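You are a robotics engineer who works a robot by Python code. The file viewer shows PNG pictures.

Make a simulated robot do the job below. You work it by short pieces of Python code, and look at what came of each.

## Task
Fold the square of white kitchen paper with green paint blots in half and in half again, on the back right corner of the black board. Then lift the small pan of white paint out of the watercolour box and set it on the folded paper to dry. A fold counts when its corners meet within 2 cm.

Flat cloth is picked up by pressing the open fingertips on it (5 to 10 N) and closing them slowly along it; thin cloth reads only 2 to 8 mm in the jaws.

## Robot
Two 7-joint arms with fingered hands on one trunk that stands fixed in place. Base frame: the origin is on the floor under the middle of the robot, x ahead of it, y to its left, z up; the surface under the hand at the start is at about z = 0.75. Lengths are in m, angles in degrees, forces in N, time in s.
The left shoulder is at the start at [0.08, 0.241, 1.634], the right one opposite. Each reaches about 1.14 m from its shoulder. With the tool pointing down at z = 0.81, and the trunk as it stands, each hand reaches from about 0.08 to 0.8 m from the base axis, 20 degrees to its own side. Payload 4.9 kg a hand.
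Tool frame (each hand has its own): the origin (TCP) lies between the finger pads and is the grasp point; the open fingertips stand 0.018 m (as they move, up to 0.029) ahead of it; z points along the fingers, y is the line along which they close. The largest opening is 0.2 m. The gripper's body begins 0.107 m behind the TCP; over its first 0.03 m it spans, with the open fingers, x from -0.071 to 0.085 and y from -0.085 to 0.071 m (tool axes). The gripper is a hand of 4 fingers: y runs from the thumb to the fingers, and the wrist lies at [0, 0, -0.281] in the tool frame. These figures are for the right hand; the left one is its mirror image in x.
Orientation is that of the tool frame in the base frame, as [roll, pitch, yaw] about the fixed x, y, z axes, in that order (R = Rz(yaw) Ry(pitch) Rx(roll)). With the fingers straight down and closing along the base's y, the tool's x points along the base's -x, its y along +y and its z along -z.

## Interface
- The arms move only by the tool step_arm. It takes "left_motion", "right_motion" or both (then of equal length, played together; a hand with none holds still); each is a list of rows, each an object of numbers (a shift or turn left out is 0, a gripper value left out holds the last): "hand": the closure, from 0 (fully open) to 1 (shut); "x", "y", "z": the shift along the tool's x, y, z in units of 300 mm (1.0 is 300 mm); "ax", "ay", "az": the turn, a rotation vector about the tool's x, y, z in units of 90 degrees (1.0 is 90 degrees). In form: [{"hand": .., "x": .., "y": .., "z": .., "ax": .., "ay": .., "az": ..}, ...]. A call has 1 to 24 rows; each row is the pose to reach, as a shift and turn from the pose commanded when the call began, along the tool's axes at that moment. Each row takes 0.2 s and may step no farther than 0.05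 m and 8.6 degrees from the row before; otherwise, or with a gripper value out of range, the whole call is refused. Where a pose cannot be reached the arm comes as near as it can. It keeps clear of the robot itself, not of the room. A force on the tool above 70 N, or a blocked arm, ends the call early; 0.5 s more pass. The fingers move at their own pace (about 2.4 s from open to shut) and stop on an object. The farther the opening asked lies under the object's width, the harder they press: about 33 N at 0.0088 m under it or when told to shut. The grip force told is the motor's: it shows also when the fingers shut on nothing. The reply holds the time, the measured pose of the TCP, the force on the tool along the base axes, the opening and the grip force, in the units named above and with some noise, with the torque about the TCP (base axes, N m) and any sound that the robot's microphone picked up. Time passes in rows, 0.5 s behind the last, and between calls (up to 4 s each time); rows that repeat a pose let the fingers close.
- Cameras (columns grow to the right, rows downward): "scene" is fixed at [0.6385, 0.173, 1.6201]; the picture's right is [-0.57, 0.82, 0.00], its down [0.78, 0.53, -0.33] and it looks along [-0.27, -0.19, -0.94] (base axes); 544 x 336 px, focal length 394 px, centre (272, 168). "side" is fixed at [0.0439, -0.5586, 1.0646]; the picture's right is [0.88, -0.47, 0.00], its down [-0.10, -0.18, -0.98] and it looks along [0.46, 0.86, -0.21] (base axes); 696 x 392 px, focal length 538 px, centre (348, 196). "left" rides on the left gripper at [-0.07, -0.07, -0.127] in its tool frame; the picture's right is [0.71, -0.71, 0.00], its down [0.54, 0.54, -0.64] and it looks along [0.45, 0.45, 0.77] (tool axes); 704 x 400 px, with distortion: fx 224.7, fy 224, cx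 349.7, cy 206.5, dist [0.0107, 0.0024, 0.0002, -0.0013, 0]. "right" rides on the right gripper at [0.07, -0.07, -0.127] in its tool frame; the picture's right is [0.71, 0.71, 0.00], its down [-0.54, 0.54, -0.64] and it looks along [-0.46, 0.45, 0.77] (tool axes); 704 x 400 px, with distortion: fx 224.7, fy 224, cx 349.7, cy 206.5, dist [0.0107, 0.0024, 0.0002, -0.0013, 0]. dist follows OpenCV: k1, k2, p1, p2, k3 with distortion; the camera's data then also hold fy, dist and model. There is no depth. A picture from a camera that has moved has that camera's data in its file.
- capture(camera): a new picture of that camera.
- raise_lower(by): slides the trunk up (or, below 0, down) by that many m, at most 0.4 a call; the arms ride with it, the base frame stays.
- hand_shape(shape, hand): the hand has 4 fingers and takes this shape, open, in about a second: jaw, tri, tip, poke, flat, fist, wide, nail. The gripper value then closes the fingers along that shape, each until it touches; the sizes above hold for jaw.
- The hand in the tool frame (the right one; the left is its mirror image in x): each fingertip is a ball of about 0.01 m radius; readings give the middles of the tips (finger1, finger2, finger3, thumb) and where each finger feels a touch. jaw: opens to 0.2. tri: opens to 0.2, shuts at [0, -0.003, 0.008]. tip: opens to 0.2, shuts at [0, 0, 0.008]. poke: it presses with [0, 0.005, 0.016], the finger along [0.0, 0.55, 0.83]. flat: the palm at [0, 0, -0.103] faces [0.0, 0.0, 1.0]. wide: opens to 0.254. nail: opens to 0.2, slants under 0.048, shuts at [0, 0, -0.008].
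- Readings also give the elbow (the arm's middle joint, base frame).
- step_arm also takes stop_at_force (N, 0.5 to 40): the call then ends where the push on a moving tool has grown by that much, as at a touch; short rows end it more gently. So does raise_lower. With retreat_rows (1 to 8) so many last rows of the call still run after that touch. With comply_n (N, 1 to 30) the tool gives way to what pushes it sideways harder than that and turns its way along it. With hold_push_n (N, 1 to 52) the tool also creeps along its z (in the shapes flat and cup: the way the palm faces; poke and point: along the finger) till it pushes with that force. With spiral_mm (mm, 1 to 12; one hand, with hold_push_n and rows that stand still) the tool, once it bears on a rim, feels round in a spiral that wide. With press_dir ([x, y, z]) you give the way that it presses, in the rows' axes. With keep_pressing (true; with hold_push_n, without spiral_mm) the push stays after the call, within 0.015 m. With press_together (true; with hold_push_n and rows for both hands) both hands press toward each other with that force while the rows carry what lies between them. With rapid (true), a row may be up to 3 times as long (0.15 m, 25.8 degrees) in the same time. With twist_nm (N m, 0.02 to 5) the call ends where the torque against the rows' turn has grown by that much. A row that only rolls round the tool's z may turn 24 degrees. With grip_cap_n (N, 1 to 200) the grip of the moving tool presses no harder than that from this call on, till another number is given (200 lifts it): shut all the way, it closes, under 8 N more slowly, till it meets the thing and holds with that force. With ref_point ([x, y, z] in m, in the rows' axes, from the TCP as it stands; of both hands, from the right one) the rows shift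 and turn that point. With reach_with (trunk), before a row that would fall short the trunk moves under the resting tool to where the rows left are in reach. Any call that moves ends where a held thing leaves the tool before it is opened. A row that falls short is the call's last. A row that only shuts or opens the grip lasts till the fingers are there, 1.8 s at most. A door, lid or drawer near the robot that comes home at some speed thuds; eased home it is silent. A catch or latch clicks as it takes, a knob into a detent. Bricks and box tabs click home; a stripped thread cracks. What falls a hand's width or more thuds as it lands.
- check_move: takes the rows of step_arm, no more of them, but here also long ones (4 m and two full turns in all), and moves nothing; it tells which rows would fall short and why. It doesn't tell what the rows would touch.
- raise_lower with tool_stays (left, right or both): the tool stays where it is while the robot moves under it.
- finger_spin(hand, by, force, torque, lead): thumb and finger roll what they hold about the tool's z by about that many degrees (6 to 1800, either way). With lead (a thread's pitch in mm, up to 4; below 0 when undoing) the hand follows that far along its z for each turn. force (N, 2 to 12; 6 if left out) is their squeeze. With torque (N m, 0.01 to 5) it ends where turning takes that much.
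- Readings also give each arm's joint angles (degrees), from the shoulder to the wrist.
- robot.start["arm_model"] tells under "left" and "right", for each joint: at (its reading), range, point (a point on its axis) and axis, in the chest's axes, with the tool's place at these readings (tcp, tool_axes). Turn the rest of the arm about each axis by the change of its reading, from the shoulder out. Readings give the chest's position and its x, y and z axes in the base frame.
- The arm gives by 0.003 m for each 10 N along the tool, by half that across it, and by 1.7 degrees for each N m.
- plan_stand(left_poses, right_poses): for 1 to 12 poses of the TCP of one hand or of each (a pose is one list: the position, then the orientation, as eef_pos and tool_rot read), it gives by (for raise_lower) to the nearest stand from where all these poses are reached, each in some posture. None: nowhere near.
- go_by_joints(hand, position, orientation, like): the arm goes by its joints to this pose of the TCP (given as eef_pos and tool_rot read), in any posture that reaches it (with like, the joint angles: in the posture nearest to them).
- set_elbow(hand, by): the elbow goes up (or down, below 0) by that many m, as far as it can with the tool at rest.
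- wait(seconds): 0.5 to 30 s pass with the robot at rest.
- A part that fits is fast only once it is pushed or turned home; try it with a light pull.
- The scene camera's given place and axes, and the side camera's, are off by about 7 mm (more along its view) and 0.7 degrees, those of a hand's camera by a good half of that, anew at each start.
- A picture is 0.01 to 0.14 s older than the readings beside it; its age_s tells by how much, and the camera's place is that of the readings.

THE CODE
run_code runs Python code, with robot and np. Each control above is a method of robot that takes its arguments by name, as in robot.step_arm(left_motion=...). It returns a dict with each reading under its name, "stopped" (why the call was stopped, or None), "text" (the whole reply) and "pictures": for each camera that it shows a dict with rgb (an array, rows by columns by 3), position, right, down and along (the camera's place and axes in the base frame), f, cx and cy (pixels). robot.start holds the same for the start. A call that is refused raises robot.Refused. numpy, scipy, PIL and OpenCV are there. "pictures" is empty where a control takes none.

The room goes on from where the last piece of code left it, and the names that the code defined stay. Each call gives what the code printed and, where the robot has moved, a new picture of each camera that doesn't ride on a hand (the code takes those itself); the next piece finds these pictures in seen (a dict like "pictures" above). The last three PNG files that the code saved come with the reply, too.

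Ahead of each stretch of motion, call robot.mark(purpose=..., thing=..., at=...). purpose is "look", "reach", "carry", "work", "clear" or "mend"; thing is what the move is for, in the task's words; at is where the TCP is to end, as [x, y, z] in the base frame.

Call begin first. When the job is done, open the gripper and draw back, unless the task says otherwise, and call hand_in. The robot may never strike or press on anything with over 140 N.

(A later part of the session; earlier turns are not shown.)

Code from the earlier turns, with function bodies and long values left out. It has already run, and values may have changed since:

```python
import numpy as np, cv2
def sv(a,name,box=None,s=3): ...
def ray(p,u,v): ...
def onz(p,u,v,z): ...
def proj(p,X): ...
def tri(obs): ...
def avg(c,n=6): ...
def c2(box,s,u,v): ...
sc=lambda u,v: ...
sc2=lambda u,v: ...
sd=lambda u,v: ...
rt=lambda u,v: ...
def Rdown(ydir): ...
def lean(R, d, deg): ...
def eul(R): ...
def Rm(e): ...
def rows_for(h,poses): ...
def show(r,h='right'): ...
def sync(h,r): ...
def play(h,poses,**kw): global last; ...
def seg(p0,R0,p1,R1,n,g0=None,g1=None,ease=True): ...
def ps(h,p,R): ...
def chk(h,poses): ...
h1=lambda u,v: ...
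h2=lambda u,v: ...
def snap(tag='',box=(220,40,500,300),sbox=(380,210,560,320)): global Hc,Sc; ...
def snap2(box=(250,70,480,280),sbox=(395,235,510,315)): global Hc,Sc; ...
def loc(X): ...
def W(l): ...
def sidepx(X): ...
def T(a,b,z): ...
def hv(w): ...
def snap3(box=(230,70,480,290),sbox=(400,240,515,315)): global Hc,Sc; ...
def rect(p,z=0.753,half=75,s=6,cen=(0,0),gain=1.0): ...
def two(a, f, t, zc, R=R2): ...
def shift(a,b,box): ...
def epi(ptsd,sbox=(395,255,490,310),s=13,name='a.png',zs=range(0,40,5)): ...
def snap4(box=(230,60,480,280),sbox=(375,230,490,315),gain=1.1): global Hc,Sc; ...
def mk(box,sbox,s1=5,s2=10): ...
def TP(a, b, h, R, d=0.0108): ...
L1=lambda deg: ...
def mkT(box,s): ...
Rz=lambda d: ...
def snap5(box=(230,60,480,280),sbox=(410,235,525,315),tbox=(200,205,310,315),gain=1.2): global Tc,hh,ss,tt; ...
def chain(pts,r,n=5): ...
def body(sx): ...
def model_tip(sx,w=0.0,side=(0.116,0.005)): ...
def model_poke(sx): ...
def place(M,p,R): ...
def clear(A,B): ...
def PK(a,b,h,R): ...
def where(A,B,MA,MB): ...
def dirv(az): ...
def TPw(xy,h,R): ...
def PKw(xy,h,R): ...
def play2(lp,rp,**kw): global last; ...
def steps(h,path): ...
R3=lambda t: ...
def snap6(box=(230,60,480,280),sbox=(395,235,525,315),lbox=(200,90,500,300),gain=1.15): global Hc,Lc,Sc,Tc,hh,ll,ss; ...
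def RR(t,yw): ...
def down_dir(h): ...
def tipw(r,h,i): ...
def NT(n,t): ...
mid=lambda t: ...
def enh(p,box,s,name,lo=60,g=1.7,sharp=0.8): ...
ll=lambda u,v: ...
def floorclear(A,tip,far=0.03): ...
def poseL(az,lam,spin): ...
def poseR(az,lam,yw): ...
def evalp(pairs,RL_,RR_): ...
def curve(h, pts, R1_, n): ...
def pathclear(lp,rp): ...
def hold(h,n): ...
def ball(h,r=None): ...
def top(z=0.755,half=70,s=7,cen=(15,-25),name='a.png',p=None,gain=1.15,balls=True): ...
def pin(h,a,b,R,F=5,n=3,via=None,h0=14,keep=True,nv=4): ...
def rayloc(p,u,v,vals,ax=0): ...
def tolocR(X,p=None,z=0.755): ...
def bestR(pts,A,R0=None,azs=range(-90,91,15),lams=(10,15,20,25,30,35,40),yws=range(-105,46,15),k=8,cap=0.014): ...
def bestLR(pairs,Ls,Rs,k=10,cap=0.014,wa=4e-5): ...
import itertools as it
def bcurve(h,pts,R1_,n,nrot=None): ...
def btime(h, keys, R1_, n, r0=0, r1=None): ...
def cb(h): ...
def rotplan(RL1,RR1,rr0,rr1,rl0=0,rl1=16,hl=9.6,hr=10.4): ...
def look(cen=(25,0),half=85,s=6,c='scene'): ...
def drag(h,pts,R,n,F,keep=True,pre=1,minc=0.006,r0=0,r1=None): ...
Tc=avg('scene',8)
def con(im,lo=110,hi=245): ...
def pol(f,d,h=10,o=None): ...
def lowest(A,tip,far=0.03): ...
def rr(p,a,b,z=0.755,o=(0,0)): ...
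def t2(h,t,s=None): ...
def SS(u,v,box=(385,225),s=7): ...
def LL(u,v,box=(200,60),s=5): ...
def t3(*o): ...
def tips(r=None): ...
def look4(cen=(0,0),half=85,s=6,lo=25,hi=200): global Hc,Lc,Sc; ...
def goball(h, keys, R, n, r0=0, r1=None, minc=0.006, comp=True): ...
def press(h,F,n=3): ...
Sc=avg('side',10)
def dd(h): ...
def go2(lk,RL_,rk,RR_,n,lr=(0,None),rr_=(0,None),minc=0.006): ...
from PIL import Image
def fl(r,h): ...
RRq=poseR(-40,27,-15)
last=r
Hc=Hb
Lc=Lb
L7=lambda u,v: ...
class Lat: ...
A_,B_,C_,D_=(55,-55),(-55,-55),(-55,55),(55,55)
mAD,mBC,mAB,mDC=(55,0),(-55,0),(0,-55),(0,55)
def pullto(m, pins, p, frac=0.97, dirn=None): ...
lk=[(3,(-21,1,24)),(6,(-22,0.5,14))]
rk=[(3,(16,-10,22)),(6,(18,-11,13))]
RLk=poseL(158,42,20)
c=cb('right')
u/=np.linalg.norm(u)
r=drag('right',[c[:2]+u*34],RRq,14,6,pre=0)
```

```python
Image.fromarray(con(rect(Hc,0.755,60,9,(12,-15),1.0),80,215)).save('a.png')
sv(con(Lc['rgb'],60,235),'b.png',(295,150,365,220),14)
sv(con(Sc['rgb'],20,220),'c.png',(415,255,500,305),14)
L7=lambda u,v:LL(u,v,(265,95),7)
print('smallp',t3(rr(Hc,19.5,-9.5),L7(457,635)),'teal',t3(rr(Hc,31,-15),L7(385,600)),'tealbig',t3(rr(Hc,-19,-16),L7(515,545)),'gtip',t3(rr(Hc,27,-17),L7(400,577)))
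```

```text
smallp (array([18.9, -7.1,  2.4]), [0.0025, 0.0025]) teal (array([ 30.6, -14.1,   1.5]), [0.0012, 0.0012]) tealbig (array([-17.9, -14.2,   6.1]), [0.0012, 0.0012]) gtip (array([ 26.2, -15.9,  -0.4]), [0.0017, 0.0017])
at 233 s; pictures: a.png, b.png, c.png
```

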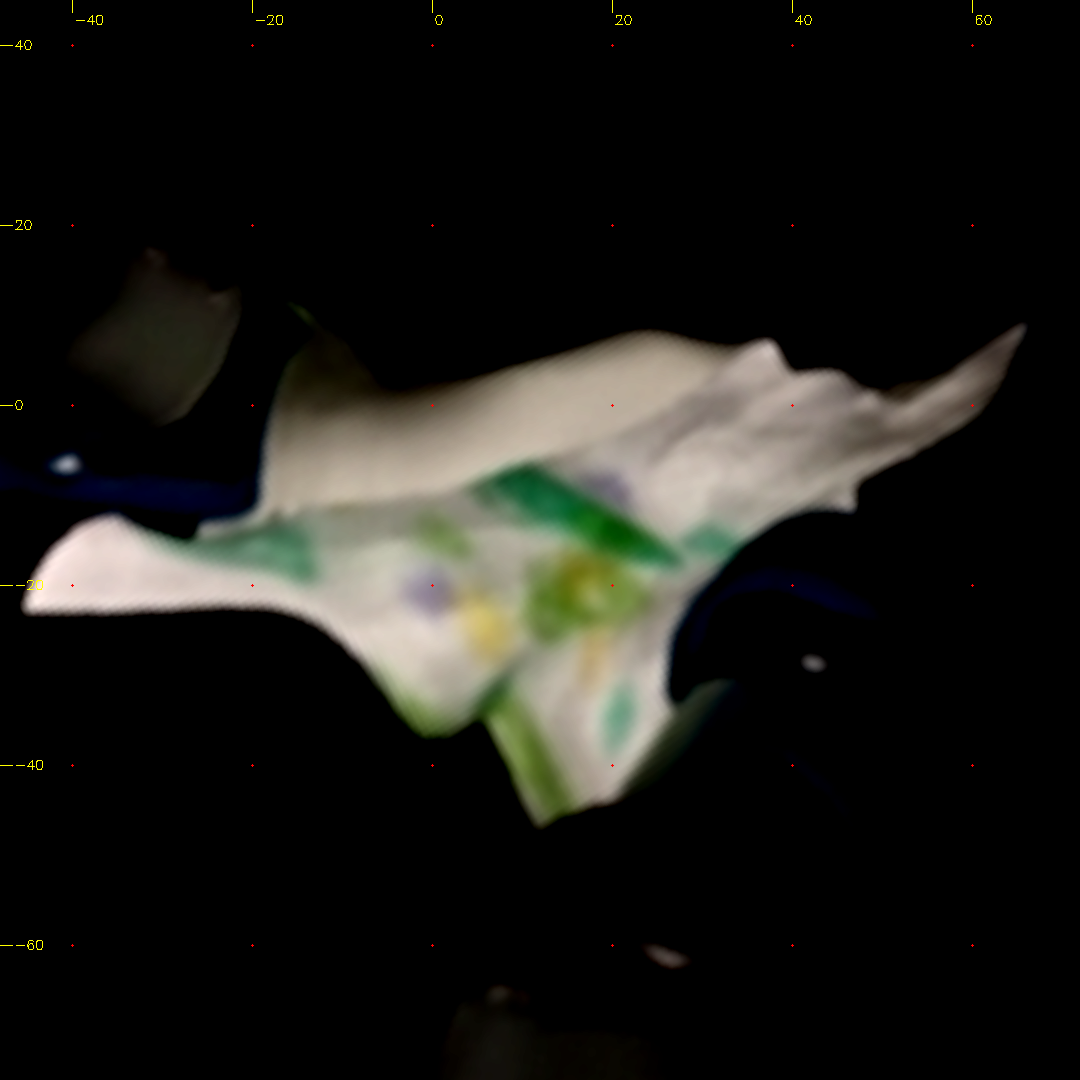

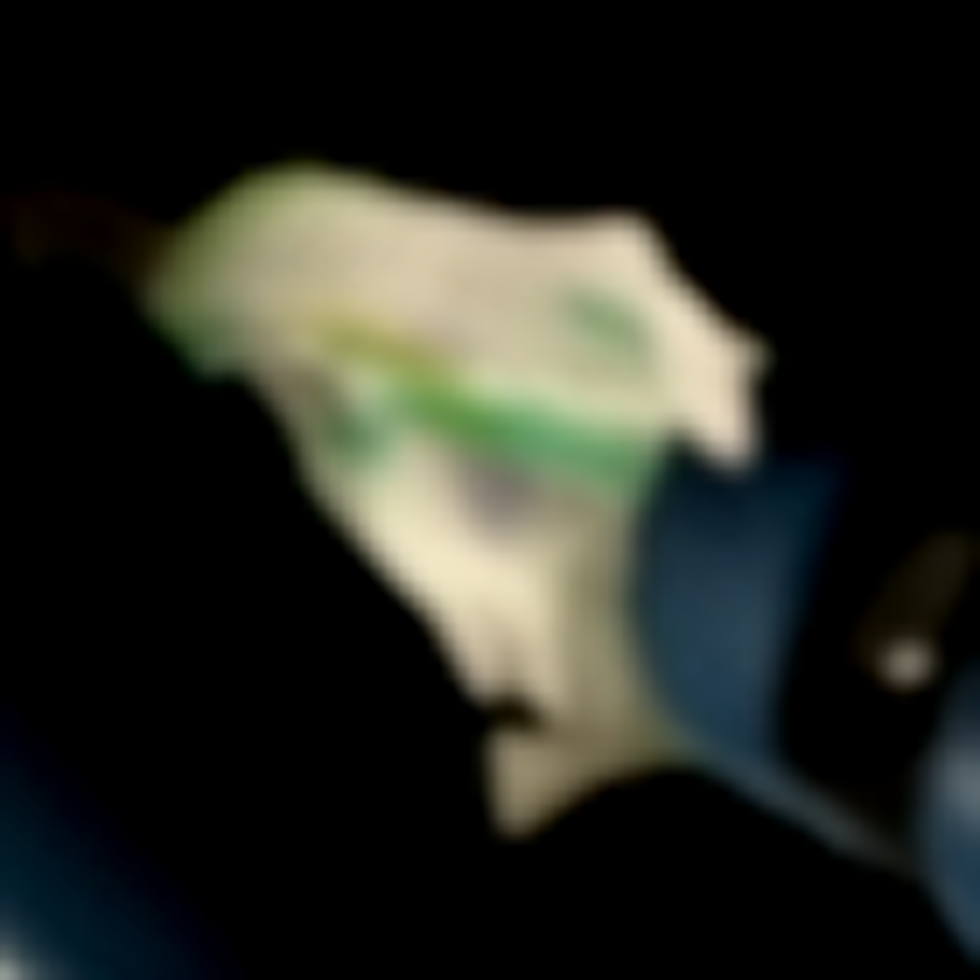

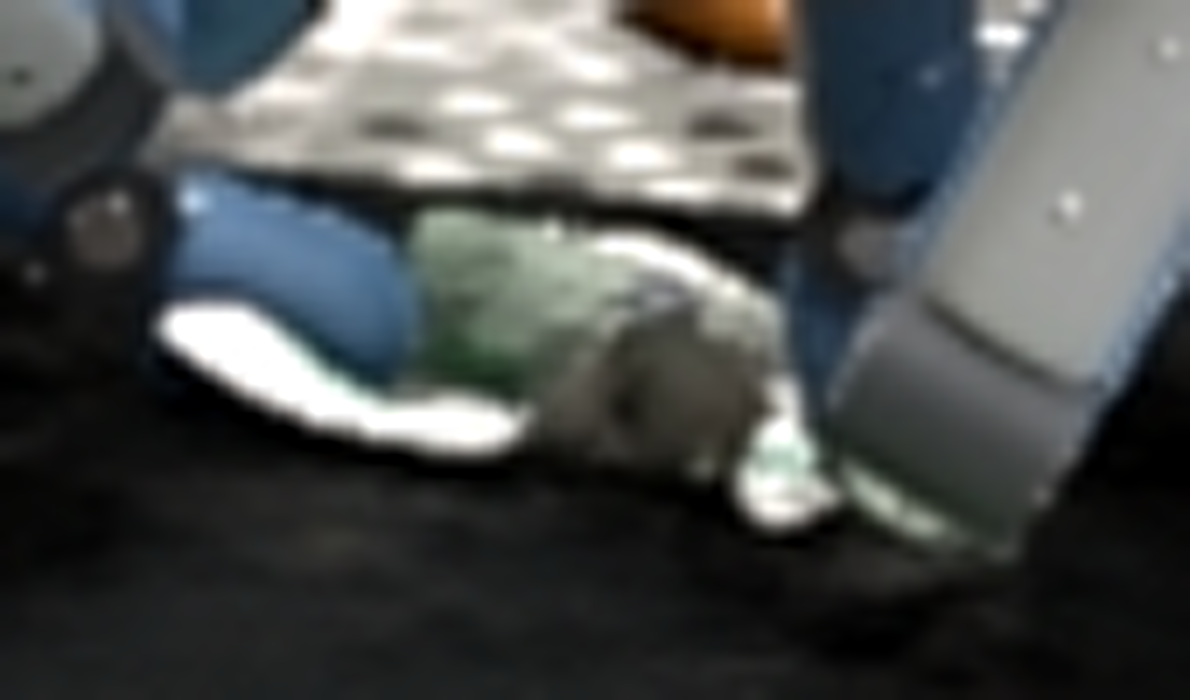

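```python
def spread(m,ps,tg):
    fix=[m.v(q) for q in ps];st=m.X[fix].copy();tg=np.array(tg,float);N=max(1,int(np.abs(tg-st).max()/0.3))
    for t in range(1,N+1):
        m.X[fix]=st+(tg-st)*t/N;G=m.relax(fix,40)
    Fm=np.linalg.norm(G[fix],axis=1).max();m.relax([],300);return round(float(Fm),1)
for n,mode,Yc in [(5,'X',.3),(7,'X',.2),(7,'AC',.3),(7,'alt',.2),(9,'X',.2)]:
    for nm,ps,sc in [('corners .95',[A_,B_,C_,D_],(.95,.95)),('corners 1.0',[A_,B_,C_,D_],(1,1)),('corners 82',[A_,B_,C_,D_],(1,.78)),('mids',[mAD,mBC,mAB,mDC],(.95,.95))]:
        m=Lat(n=n,mode=mode,Yc=Yc,sc=(0.68,0.55));f=spread(m,ps,np.array(ps)*np.array(sc));print(n,mode,Yc,nm,m.rep(),f)
```

```text
5 X 0.3 corners .95 A0.50 x67 y59 AC140 BD140 7.1
5 X 0.3 corners 1.0 A0.54 x69 y69 AC144 BD144 10.7
5 X 0.3 corners 82 A0.46 x74 y57 AC133 BD133 6.7
5 X 0.3 mids A0.47 x99 y99 AC96 BD96 7.1
7 X 0.2 corners .95 A0.46 x68 y59 AC135 BD135 10.1
7 X 0.2 corners 1.0 A0.49 x65 y63 AC138 BD138 13.0
7 X 0.2 corners 82 A0.43 x74 y55 AC129 BD129 8.1
7 X 0.2 mids A0.43 x95 y95 AC91 BD91 10.4
7 AC 0.3 corners .95 A0.47 x74 y60 AC137 BD140 9.4
7 AC 0.3 corners 1.0 A0.52 x73 y64 AC140 BD146 11.9
7 AC 0.3 corners 82 A0.44 x74 y60 AC131 BD133 7.3
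7 AC 0.3 mids A0.42 x98 y98 AC83 BD94 6.8
7 alt 0.2 corners .95 A0.47 x72 y60 AC137 BD137 7.6
7 alt 0.2 corners 1.0 A0.52 x73 y67 AC141 BD141 10.1
7 alt 0.2 corners 82 A0.44 x74 y60 AC132 BD132 5.7
7 alt 0.2 mids A0.40 x95 y95 AC88 BD88 6.9
9 X 0.2 corners .95 A0.43 x66 y56 AC132 BD132 12.3
9 X 0.2 corners 1.0 A0.45 x64 y58 AC135 BD135 15.0
9 X 0.2 corners 82 A0.41 x74 y56 AC126 BD126 10.5
9 X 0.2 mids A0.42 x93 y92 AC92 BD92 13.6
at 233 s; pictures: none, as the robot has not moved
```

```python
S14=lambda u,v:SS(u,v,(415,255),14);L14=lambda u,v:LL(u,v,(295,150),14)
print('Dtip',t3(rr(Hc,-45,-22.5),S14(160,325)),t3(rr(Hc,-45,-22.5),L14(765,350)),t3(rr(Hc,-45,-22.5),L14(635,215)))
print('Dtop',t3(rr(Hc,-36,-12.5),S14(235,303)),t3(rr(Hc,-36,-12.5),L14(745,470)))
print('A',t3(rr(Hc,-18.5,-11.5),S14(420,208)))
print('ABrim',t3(rr(Hc,10,-6.5),S14(590,240)),t3(rr(Hc,30,2),S14(750,300)),t3(rr(Hc,37,7),L14(510,835)))
print('tent',t3(rr(Hc,12,-46.5),S14(680,305)),t3(rr(Hc,12,-46.5),L14(150,290)),t3(rr(Hc,0,-36.5),L14(300,160)),t3(rr(Hc,0,-36.5),S14(480,455)))
print(loc(np.array(Hc['position'])))
Image.fromarray(con(rect(Tc,0.755,70,7,(15,-15),1.0),30,230)).save('b.png')
sv(con(Lc['rgb'],10,200),'a.png',(265,130,385,250),8)
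```

```text
Dtip (array([-39.1, -20.3,  12.7]), [0.0002, 0.0002]) (array([-40. , -15.3,  13.2]), [0.005, 0.005]) (array([-39.5, -19.6,  12.5]), [0.0008, 0.0008])
Dtop (array([-30.9, -10.9,  12.5]), [0.0, 0.0]) (array([-31.3,  -8.1,  13. ]), [0.0029, 0.0029])
A (array([-10. ,  -8.1,  24.2]), [0.0005, 0.0005])
ABrim (array([11.5, -4.2, 19.8]), [0.0027, 0.0027]) (array([29.3,  2.8, 11.8]), [0.0019, 0.0019]) (array([36.8, 11.4, 11. ]), [0.0041, 0.0041])
tent (array([ 18.1, -38.2,  25.6]), [0.0005, 0.0005]) (array([ 14.1, -35.4,  13.8]), [0.0068, 0.0068]) (array([  0.6, -32.3,   5.6]), [0.0033, 0.0033]) (array([ -0.9, -35.9,   5.1]), [0.0015, 0.0015])
[ 53.6254  15.4921 171.8   ]
at 233 s; pictures: b.png, a.png
```

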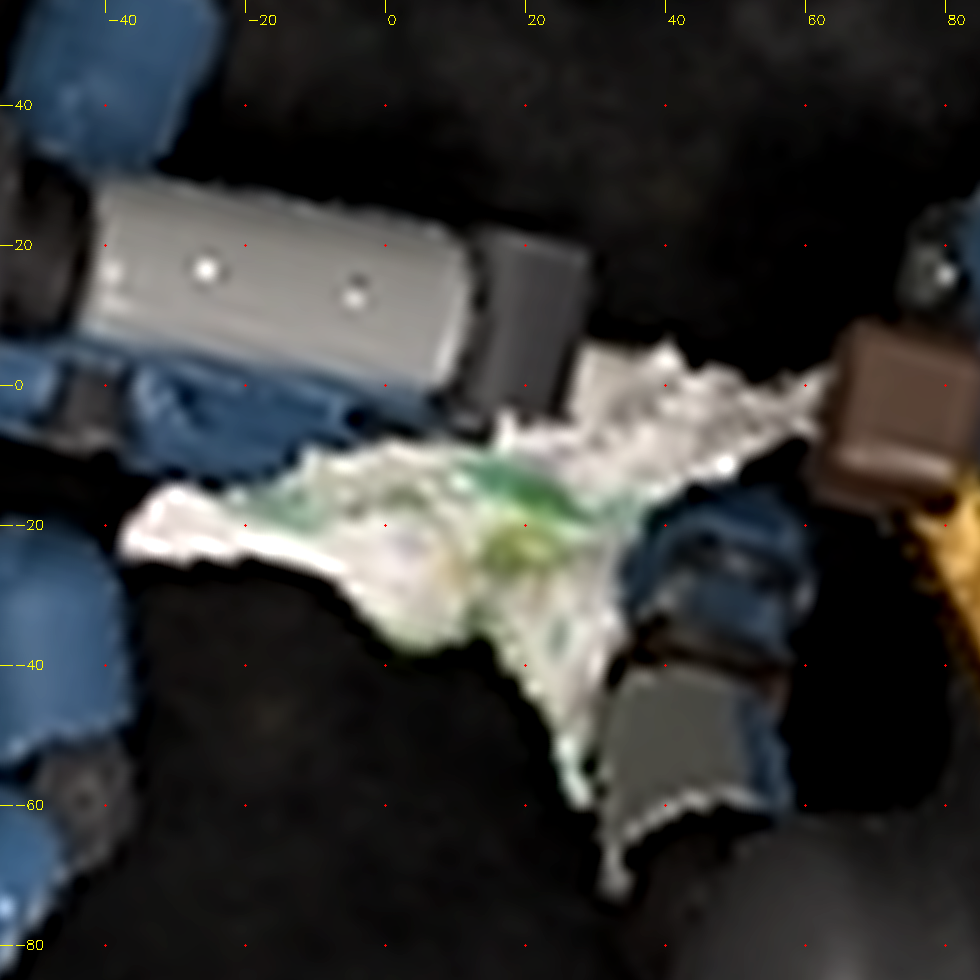

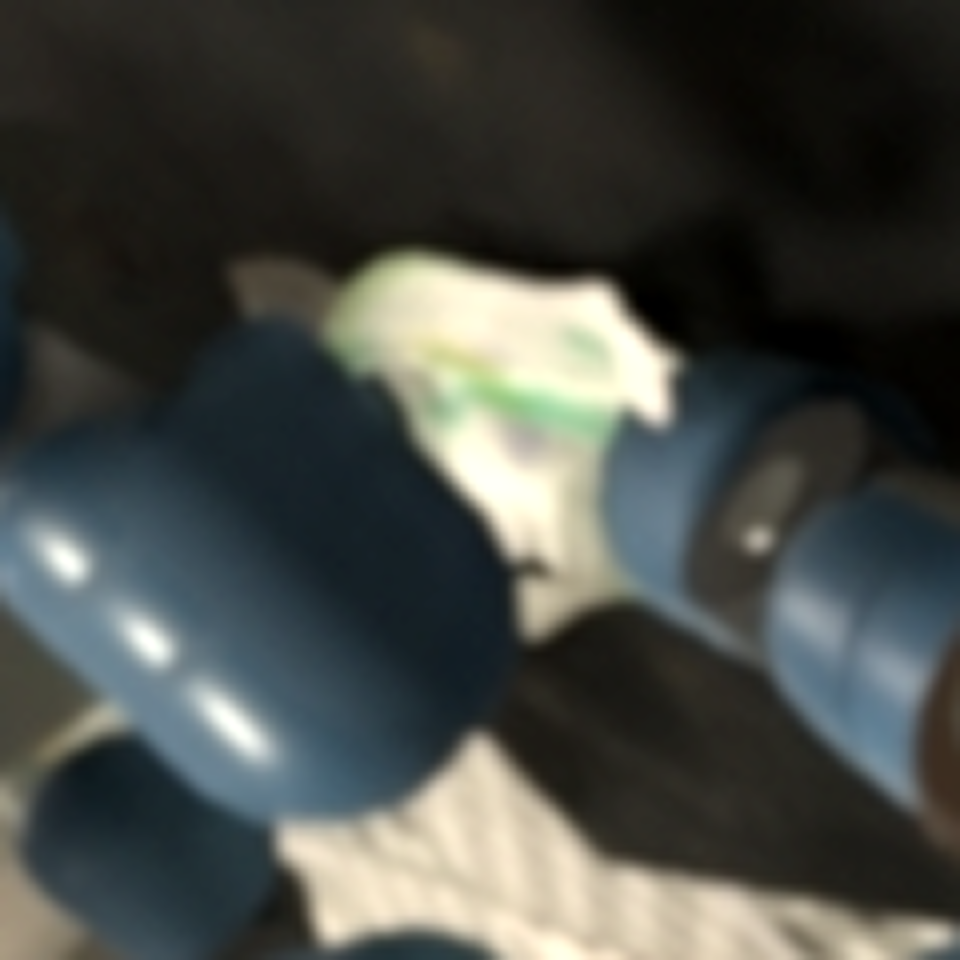

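```python
def fm(n=3):
    r=robot.wait(seconds=0.6);globals()['last']=r
    return fl(r,'left'),fl(r,'right')
r=press('left',16,3)
c=cb('right');u=(ball('right')-ball('left'))[:2];u/=np.linalg.norm(u)
robot.mark(purpose="mend",thing="kitchen paper",at=[float(x) for x in W((*(c[:2]+u*16),10))])
r=drag('right',[c[:2]+u*16],RRq,9,15,pre=3)
print(fl(r,'left'),fl(r,'right'),np.linalg.norm((ball('right')-ball('left'))[:2]))
look(cen=(15,-10),half=75,s=7)
sv(con(Lc['rgb'],20,220),'c.png',(265,115,425,255),7)
```

```text
t 234.0 stopped None | pos [0.5619, 0.1142, 0.7645] rot [139.6, 13.1, 43.6] F [-2.9, 0.6, 9.7] w 0.0002 gf 0.0
[-19.4957   1.5981  10.2738] [ 46.6665 -22.7639   9.5695]
clear 0.034 -0.001 (np.float64(0.002), np.float64(0.0))
Traceback (most recent call last):
  File "code168", line 7, in <module>
    r=drag('right',[c[:2]+u*16],RRq,9,15,pre=3)
  File "code97", line 9, in drag
    assert pc[0].min()>minc and pc[1].min()>0.001 and s[1]<8.5
           ^^^^^^^^^^^^^^^^^^^^^^^^^^^^^^^^^^^^^^^^^^^^^^^^^^^
AssertionError
at 234 s; pictures: scene, side
```

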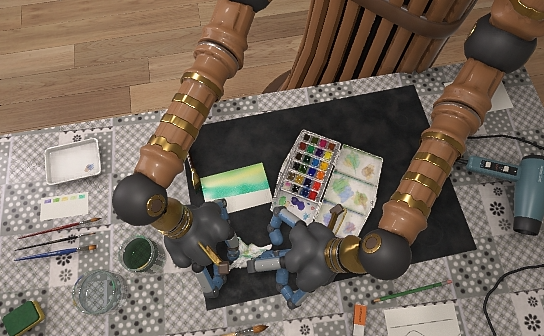

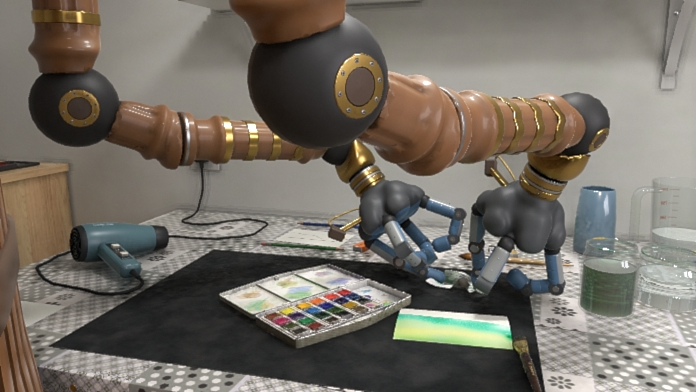

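```python
r=press('right',12,2)
c=cb('left');u=(ball('left')-ball('right'))[:2];u/=np.linalg.norm(u)
robot.mark(purpose="mend",thing="kitchen paper",at=[float(x) for x in W((*(c[:2]+u*20),10))])
r=drag('left',[c[:2]+u*20],RLk,10,14,pre=0)
print(fl(r,'left'),fl(r,'right'),np.linalg.norm((ball('right')-ball('left'))[:2]))
look(cen=(10,-10),half=75,s=7)
sv(con(Lc['rgb'],20,220),'c.png',(265,115,425,255),7)
```

```text
t 235.1 stopped None | pos [0.6038, 0.0435, 0.7695] rot [-154.8, -11.2, 33.1] F [-1.5, 0.6, 13.3] w 0.0001 gf 0.1
[-19.0385   1.8531   9.9826] [ 48.8869 -22.424    9.4423]
clear 0.037 0.006 (np.float64(0.002), np.float64(0.0))
t 237.6 stopped None | pos [0.5547, 0.1286, 0.7665] rot [138.8, 13.4, 43.9] F [3.3, -5.3, 15.4] w 0.0002 gf 0.0
[-34.4078   7.5599   8.6672] [ 48.3791 -22.2677  10.5394] [-1.9, 2.9, 11.7] 
[ 5.9 -2.  15.4] [-3.3  1.  11.7] 87.99633435490446
at 238 s; pictures: scene, side, b.png, a.png, c.png
```

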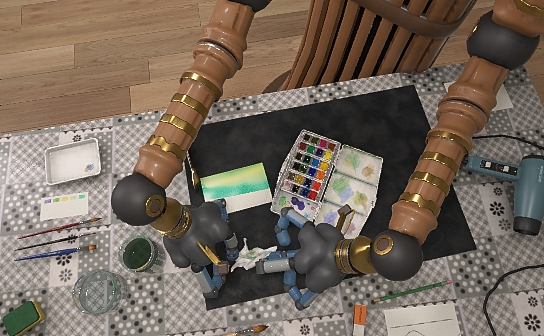

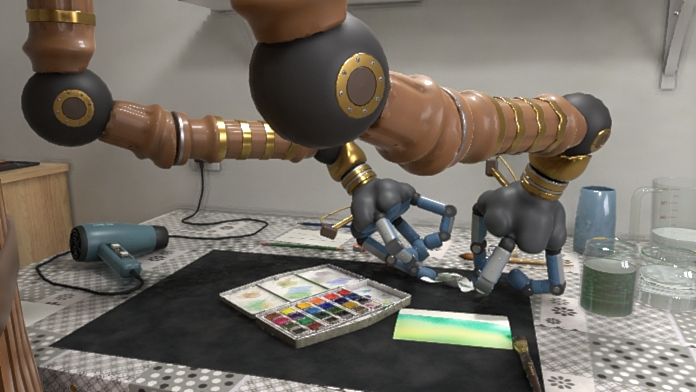

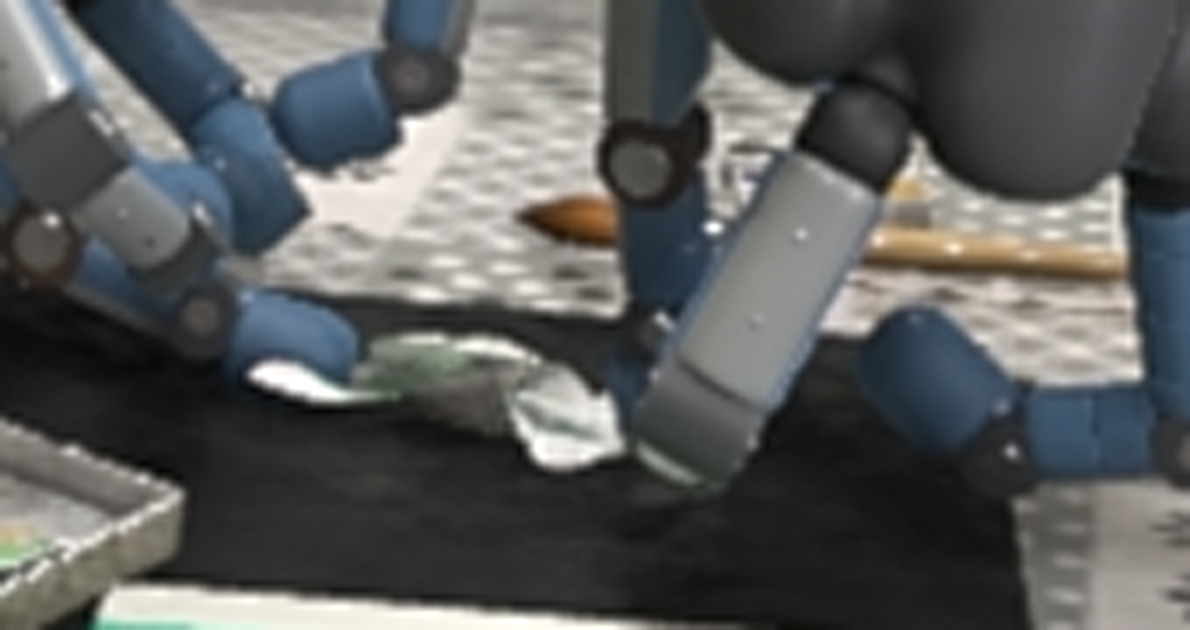

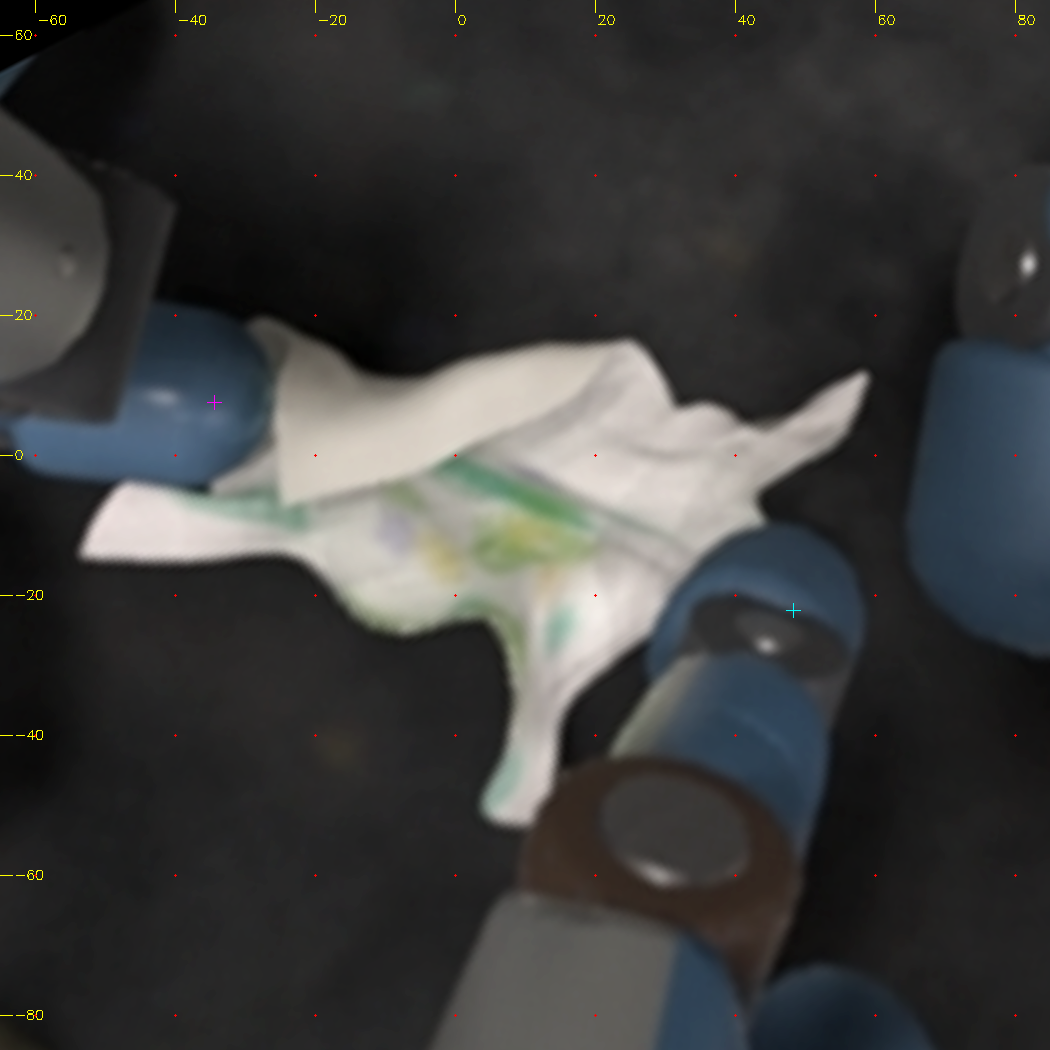

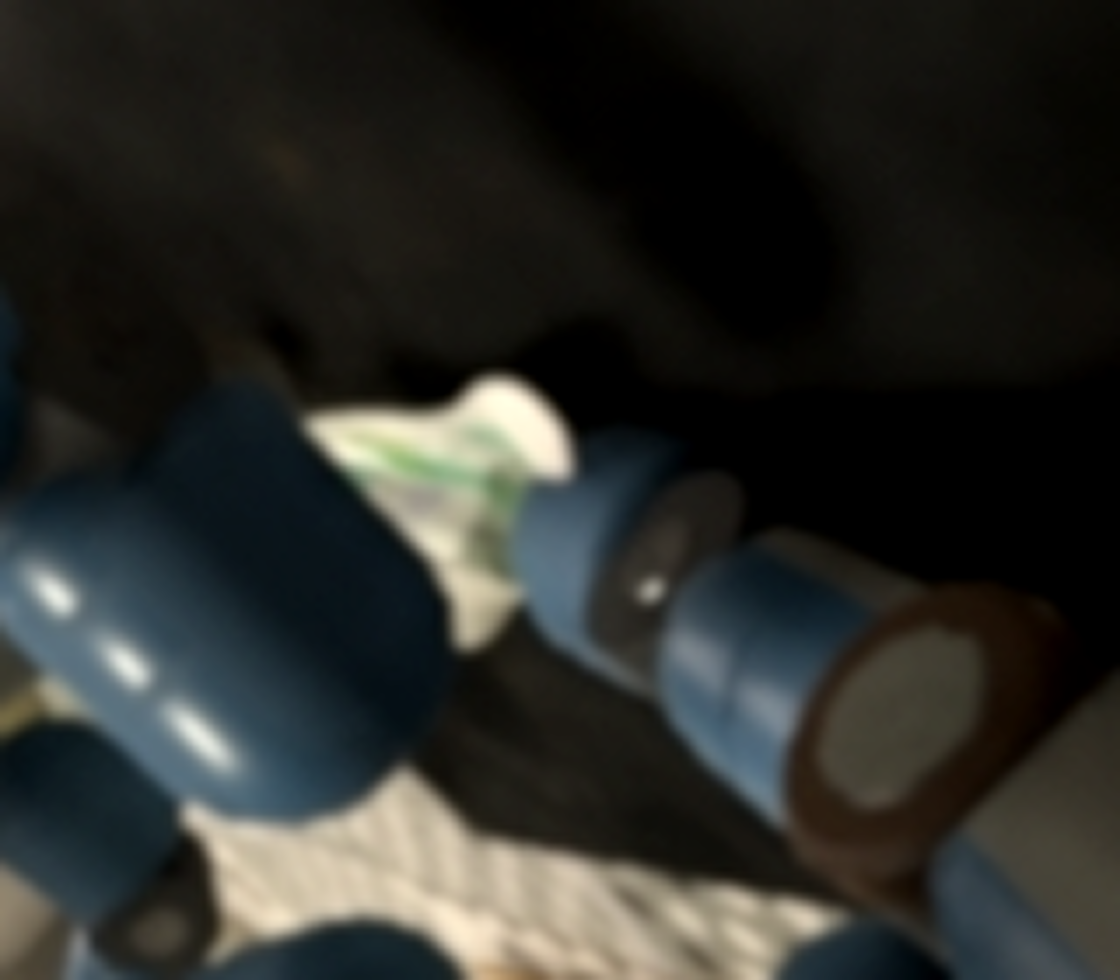

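```python
Ls=list(it.product(range(170,231,15),(30,36,42),(-30,-15,0,15,30)))
Rs=list(it.product(range(-30,61,15),(12,18,24),range(-30,61,15)))
res=bestLR([((3,-12,20),(22,9,10)),((-2,-20,10),(22,9,10)),((-2,-20,10),(42,34,10))],Ls,Rs,k=12,cap=0.018)
```

```text
0.004 0.006 0.007 0.013 (170, 42, 0) (30, 24, 0) 13 30 12 -10
0.004 0.006 0.007 0.011 (170, 42, 0) (15, 24, 0) 13 25 10 -5
0.0038 0.006 0.007 0.013 (200, 42, 0) (30, 24, 0) 29 30 12 -10
0.0038 0.005 0.008 0.01 (170, 42, -15) (-15, 24, -15) 27 11 9 -2
0.0037 0.006 0.008 0.011 (185, 42, -15) (15, 24, 0) 23 25 10 -5
0.0037 0.006 0.007 0.013 (185, 42, 0) (30, 24, 0) 17 30 12 -10
0.0035 0.006 0.008 0.011 (200, 42, -15) (15, 24, 0) 27 25 10 -5
0.0035 0.006 0.008 0.011 (170, 42, -15) (15, 24, 0) 27 25 10 -5
0.0033 0.005 0.007 0.011 (185, 42, 0) (15, 24, 0) 17 25 10 -5
0.0032 0.005 0.008 0.01 (185, 42, -15) (-15, 24, -15) 23 11 9 -2
0.003 0.005 0.011 0.01 (185, 36, -15) (0, 24, 0) 22 20 9 0
0.0029 0.005 0.011 0.013 (170, 36, 0) (45, 24, 15) 14 41 15 -7
at 238 s; pictures: none, as the robot has not moved
```

```python
robot.mark(purpose="mend",thing="kitchen paper",at=[float(x) for x in W((-10,-14,34))])
RLm=poseL(185,42,0);RRm=poseR(-5,24,-3)
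bl=ball('left');br=ball('right')
r=go2([(3,(bl[0]+2,bl[1],26)),(6,(-26,-4,38)),(9,(-14,-18,36))],RLm,[(3,(br[0],br[1],24)),(6,(44,-10,32)),(9,(36,4,32))],RRm,9,(2,9),(2,9))
look(cen=(10,-10),half=75,s=7)
sv(con(Lc['rgb'],20,220),'c.png',(265,75,425,215),7)
```

```text
clear 0.007 0.011 (np.float64(0.007), np.float64(2.9)) (np.float64(0.006), np.float64(2.9))
t 239.9 stopped None | pos [0.5494, 0.0981, 0.7861] rot [139.1, -0.1, 55.7] F [-0.4, -0.7, 0.3] w 0.0002 gf 0.1
t 239.9 stopped None | pos [0.6107, 0.0764, 0.7866] rot [-156.1, -0.5, 47.7] F [-0.3, 0.1, 0.0] w 0.0001 gf 0.0
[-19.7644 -17.0133  27.8669] [32.9324  5.1626 27.3595]
at 240 s; pictures: scene, side, b.png, a.png, c.png
```

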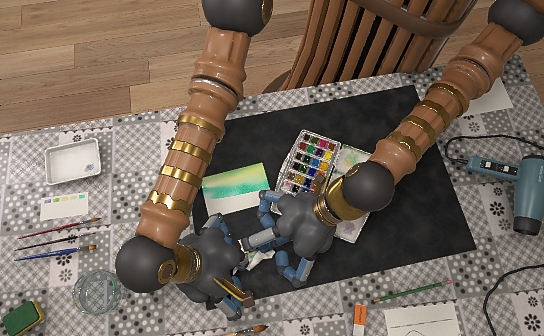

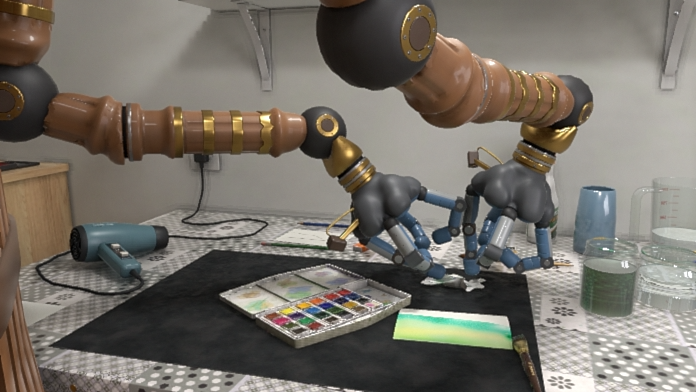

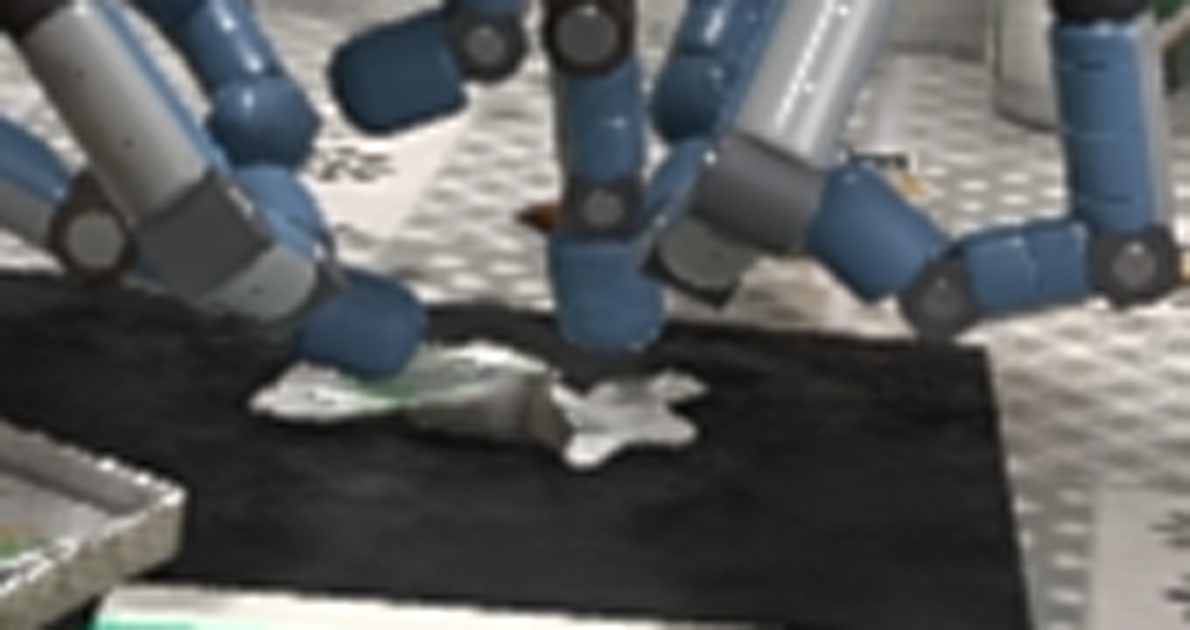

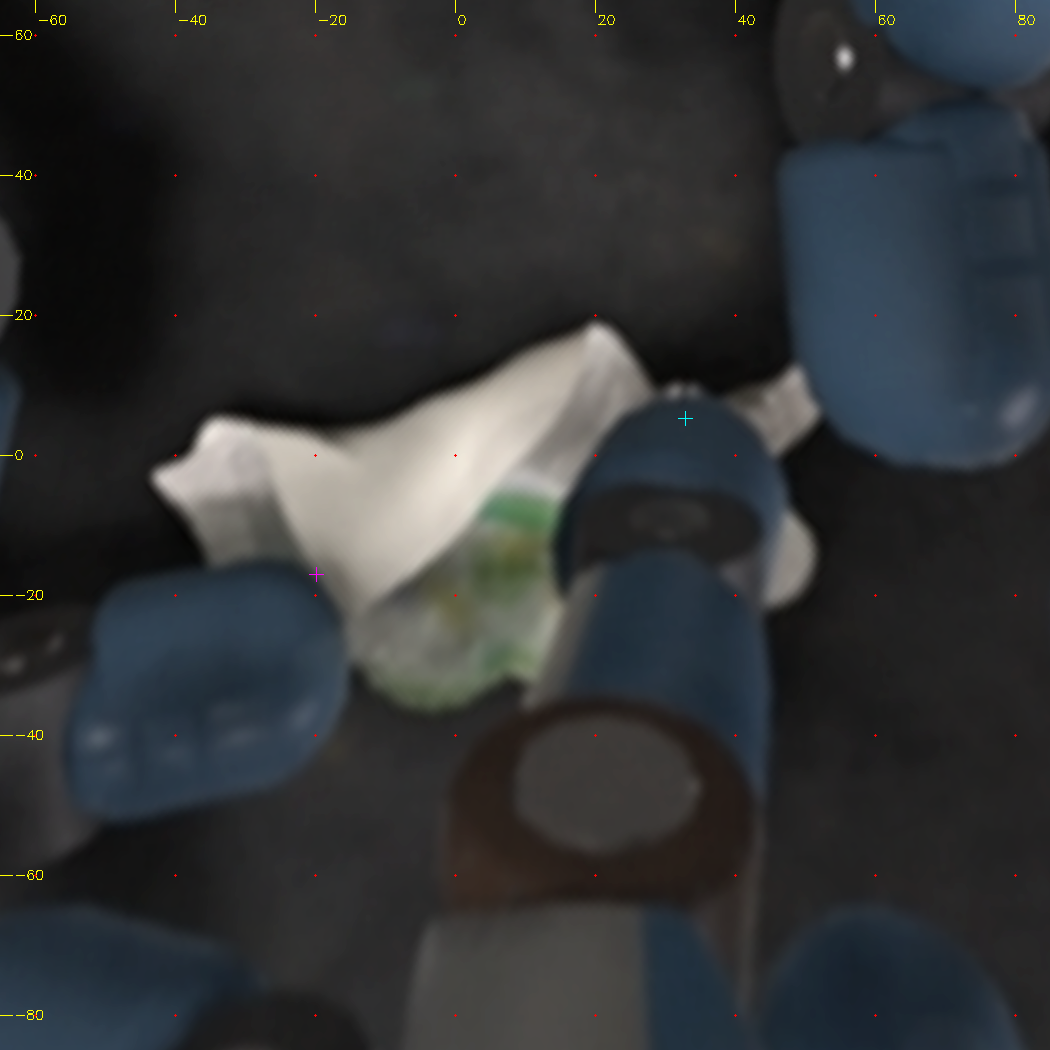

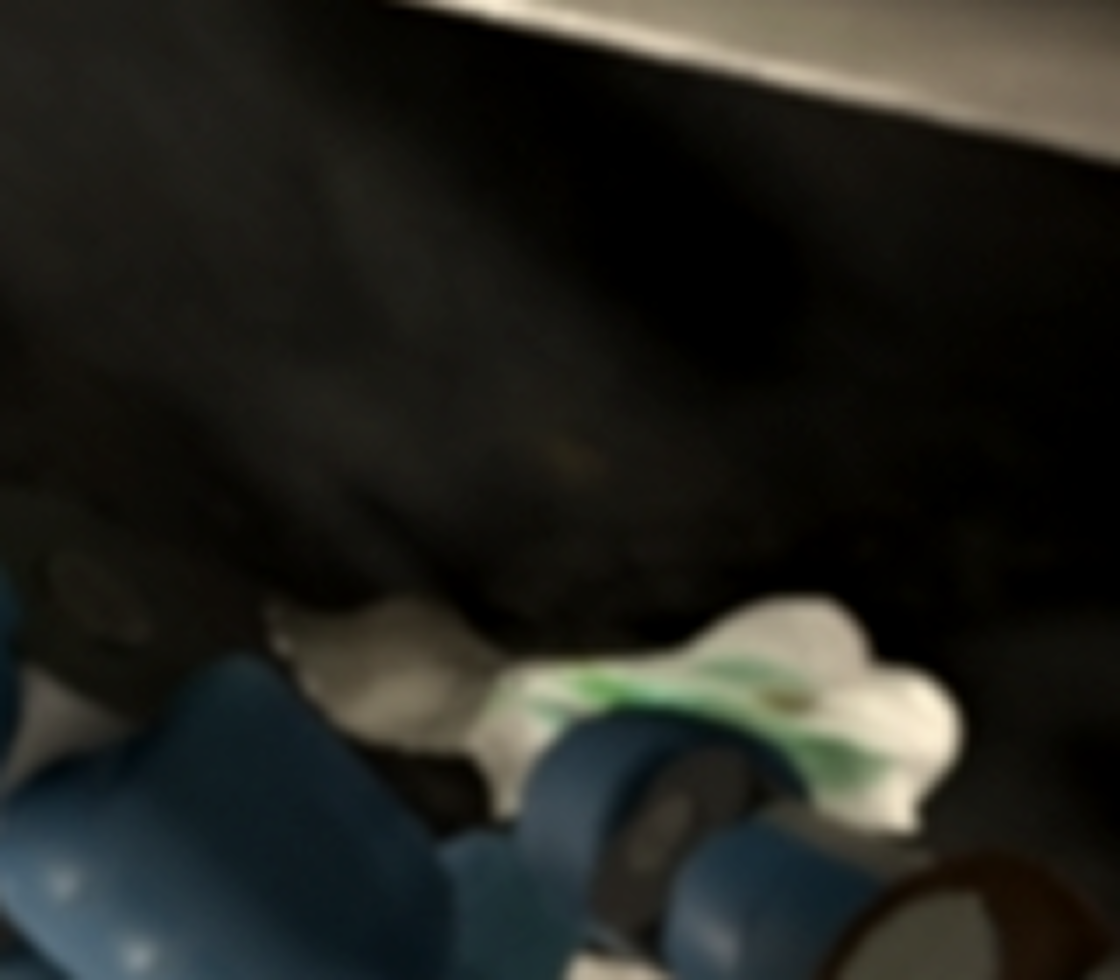

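```python
print(dd('left'),dd('right'))
RLs=poseL(128,42,10);RRs=poseR(-62,28,-44)
lk=[(2,(-24,-14,38)),(7,(-22,12,44)),(12,(8,26,34))];rk=[(2,(34,2,34)),(7,(28,-16,38)),(12,(8,-22,36))]
robot.mark(purpose="mend",thing="kitchen paper",at=[float(x) for x in W((8,-22,36))])
r=go2(lk,RLs,rk,RRs,12,(1,11),(0,11))
look(cen=(5,-10),half=75,s=7)
sv(con(Lc['rgb'],20,220),'c.png',(265,75,425,215),7)
```

```text
[ 4.4976 -1.0844  6.3287] [ 1.5312 -0.998   4.8106]
clear 0.003 0.03 (np.float64(0.009), np.float64(5.7)) (np.float64(0.005), np.float64(4.5))
Traceback (most recent call last):
  File "code172", line 5, in <module>
    r=go2(lk,RLs,rk,RRs,12,(1,11),(0,11))
  File "code139", line 7, in go2
    assert pc[0].min()>minc and pc[1].min()>0.001
           ^^^^^^^^^^^^^^^^^^^^^^^^^^^^^^^^^^^^^^
AssertionError
at 240 s; pictures: none, as the robot has not moved
```

```python
for h in('left','right'): sync(h,last)
print(dd('left'),dd('right'))
def tryp(lk,RL_,rk,RR_,n,lr=(0,None),rr_=(0,None)):
    lp=btime('left',[(k,np.array(q)+dd('left')) for k,q in lk],RL_,n,*lr);rp=btime('right',[(k,np.array(q)+dd('right')) for k,q in rk],RR_,n,*rr_)
    pc=pathclear(lp,rp);print(pc[0],pc[1].min(),steps('left',lp),steps('right',rp))
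lk=[(2,(-27,-13,37)),(7,(-26,18,42)),(12,(4,28,34))];rk=[(2,(38,0,33)),(7,(32,-18,37)),(12,(10,-23,36))]
tryp(lk,RLs,rk,RRs,12,(1,11),(0,11))
```

```text
[0. 0. 0.] [0. 0. 0.]
[0.011 0.013 0.013 0.015 0.017 0.019 0.02  0.019 0.02  0.021 0.023 0.022] 0.025 (np.float64(0.009), np.float64(5.7)) (np.float64(0.006), np.float64(4.5))
at 240 s; pictures: none, as the robot has not moved
```

```python
r=go2(lk,RLs,rk,RRs,12,(1,11),(0,11))
look(cen=(5,-10),half=75,s=7)
sv(con(Lc['rgb'],20,220),'c.png',(265,75,425,215),7)
```

```text
clear 0.011 0.025 (np.float64(0.009), np.float64(5.7)) (np.float64(0.006), np.float64(4.5))
t 242.8 stopped None | pos [0.5996, 0.1206, 0.7897] rot [138.3, 6.5, 6.0] F [-0.3, -0.5, 0.0] w 0.0002 gf 0.1
t 242.8 stopped None | pos [0.5705, 0.0686, 0.7954] rot [-153.6, -8.6, 4.9] F [0.0, -0.4, -0.6] w 0.0001 gf 0.0
[ 2.9929 27.7863 31.5751] [  8.6112 -23.1163  36.447 ]
at 243 s; pictures: scene, side, b.png, a.png, c.png
```

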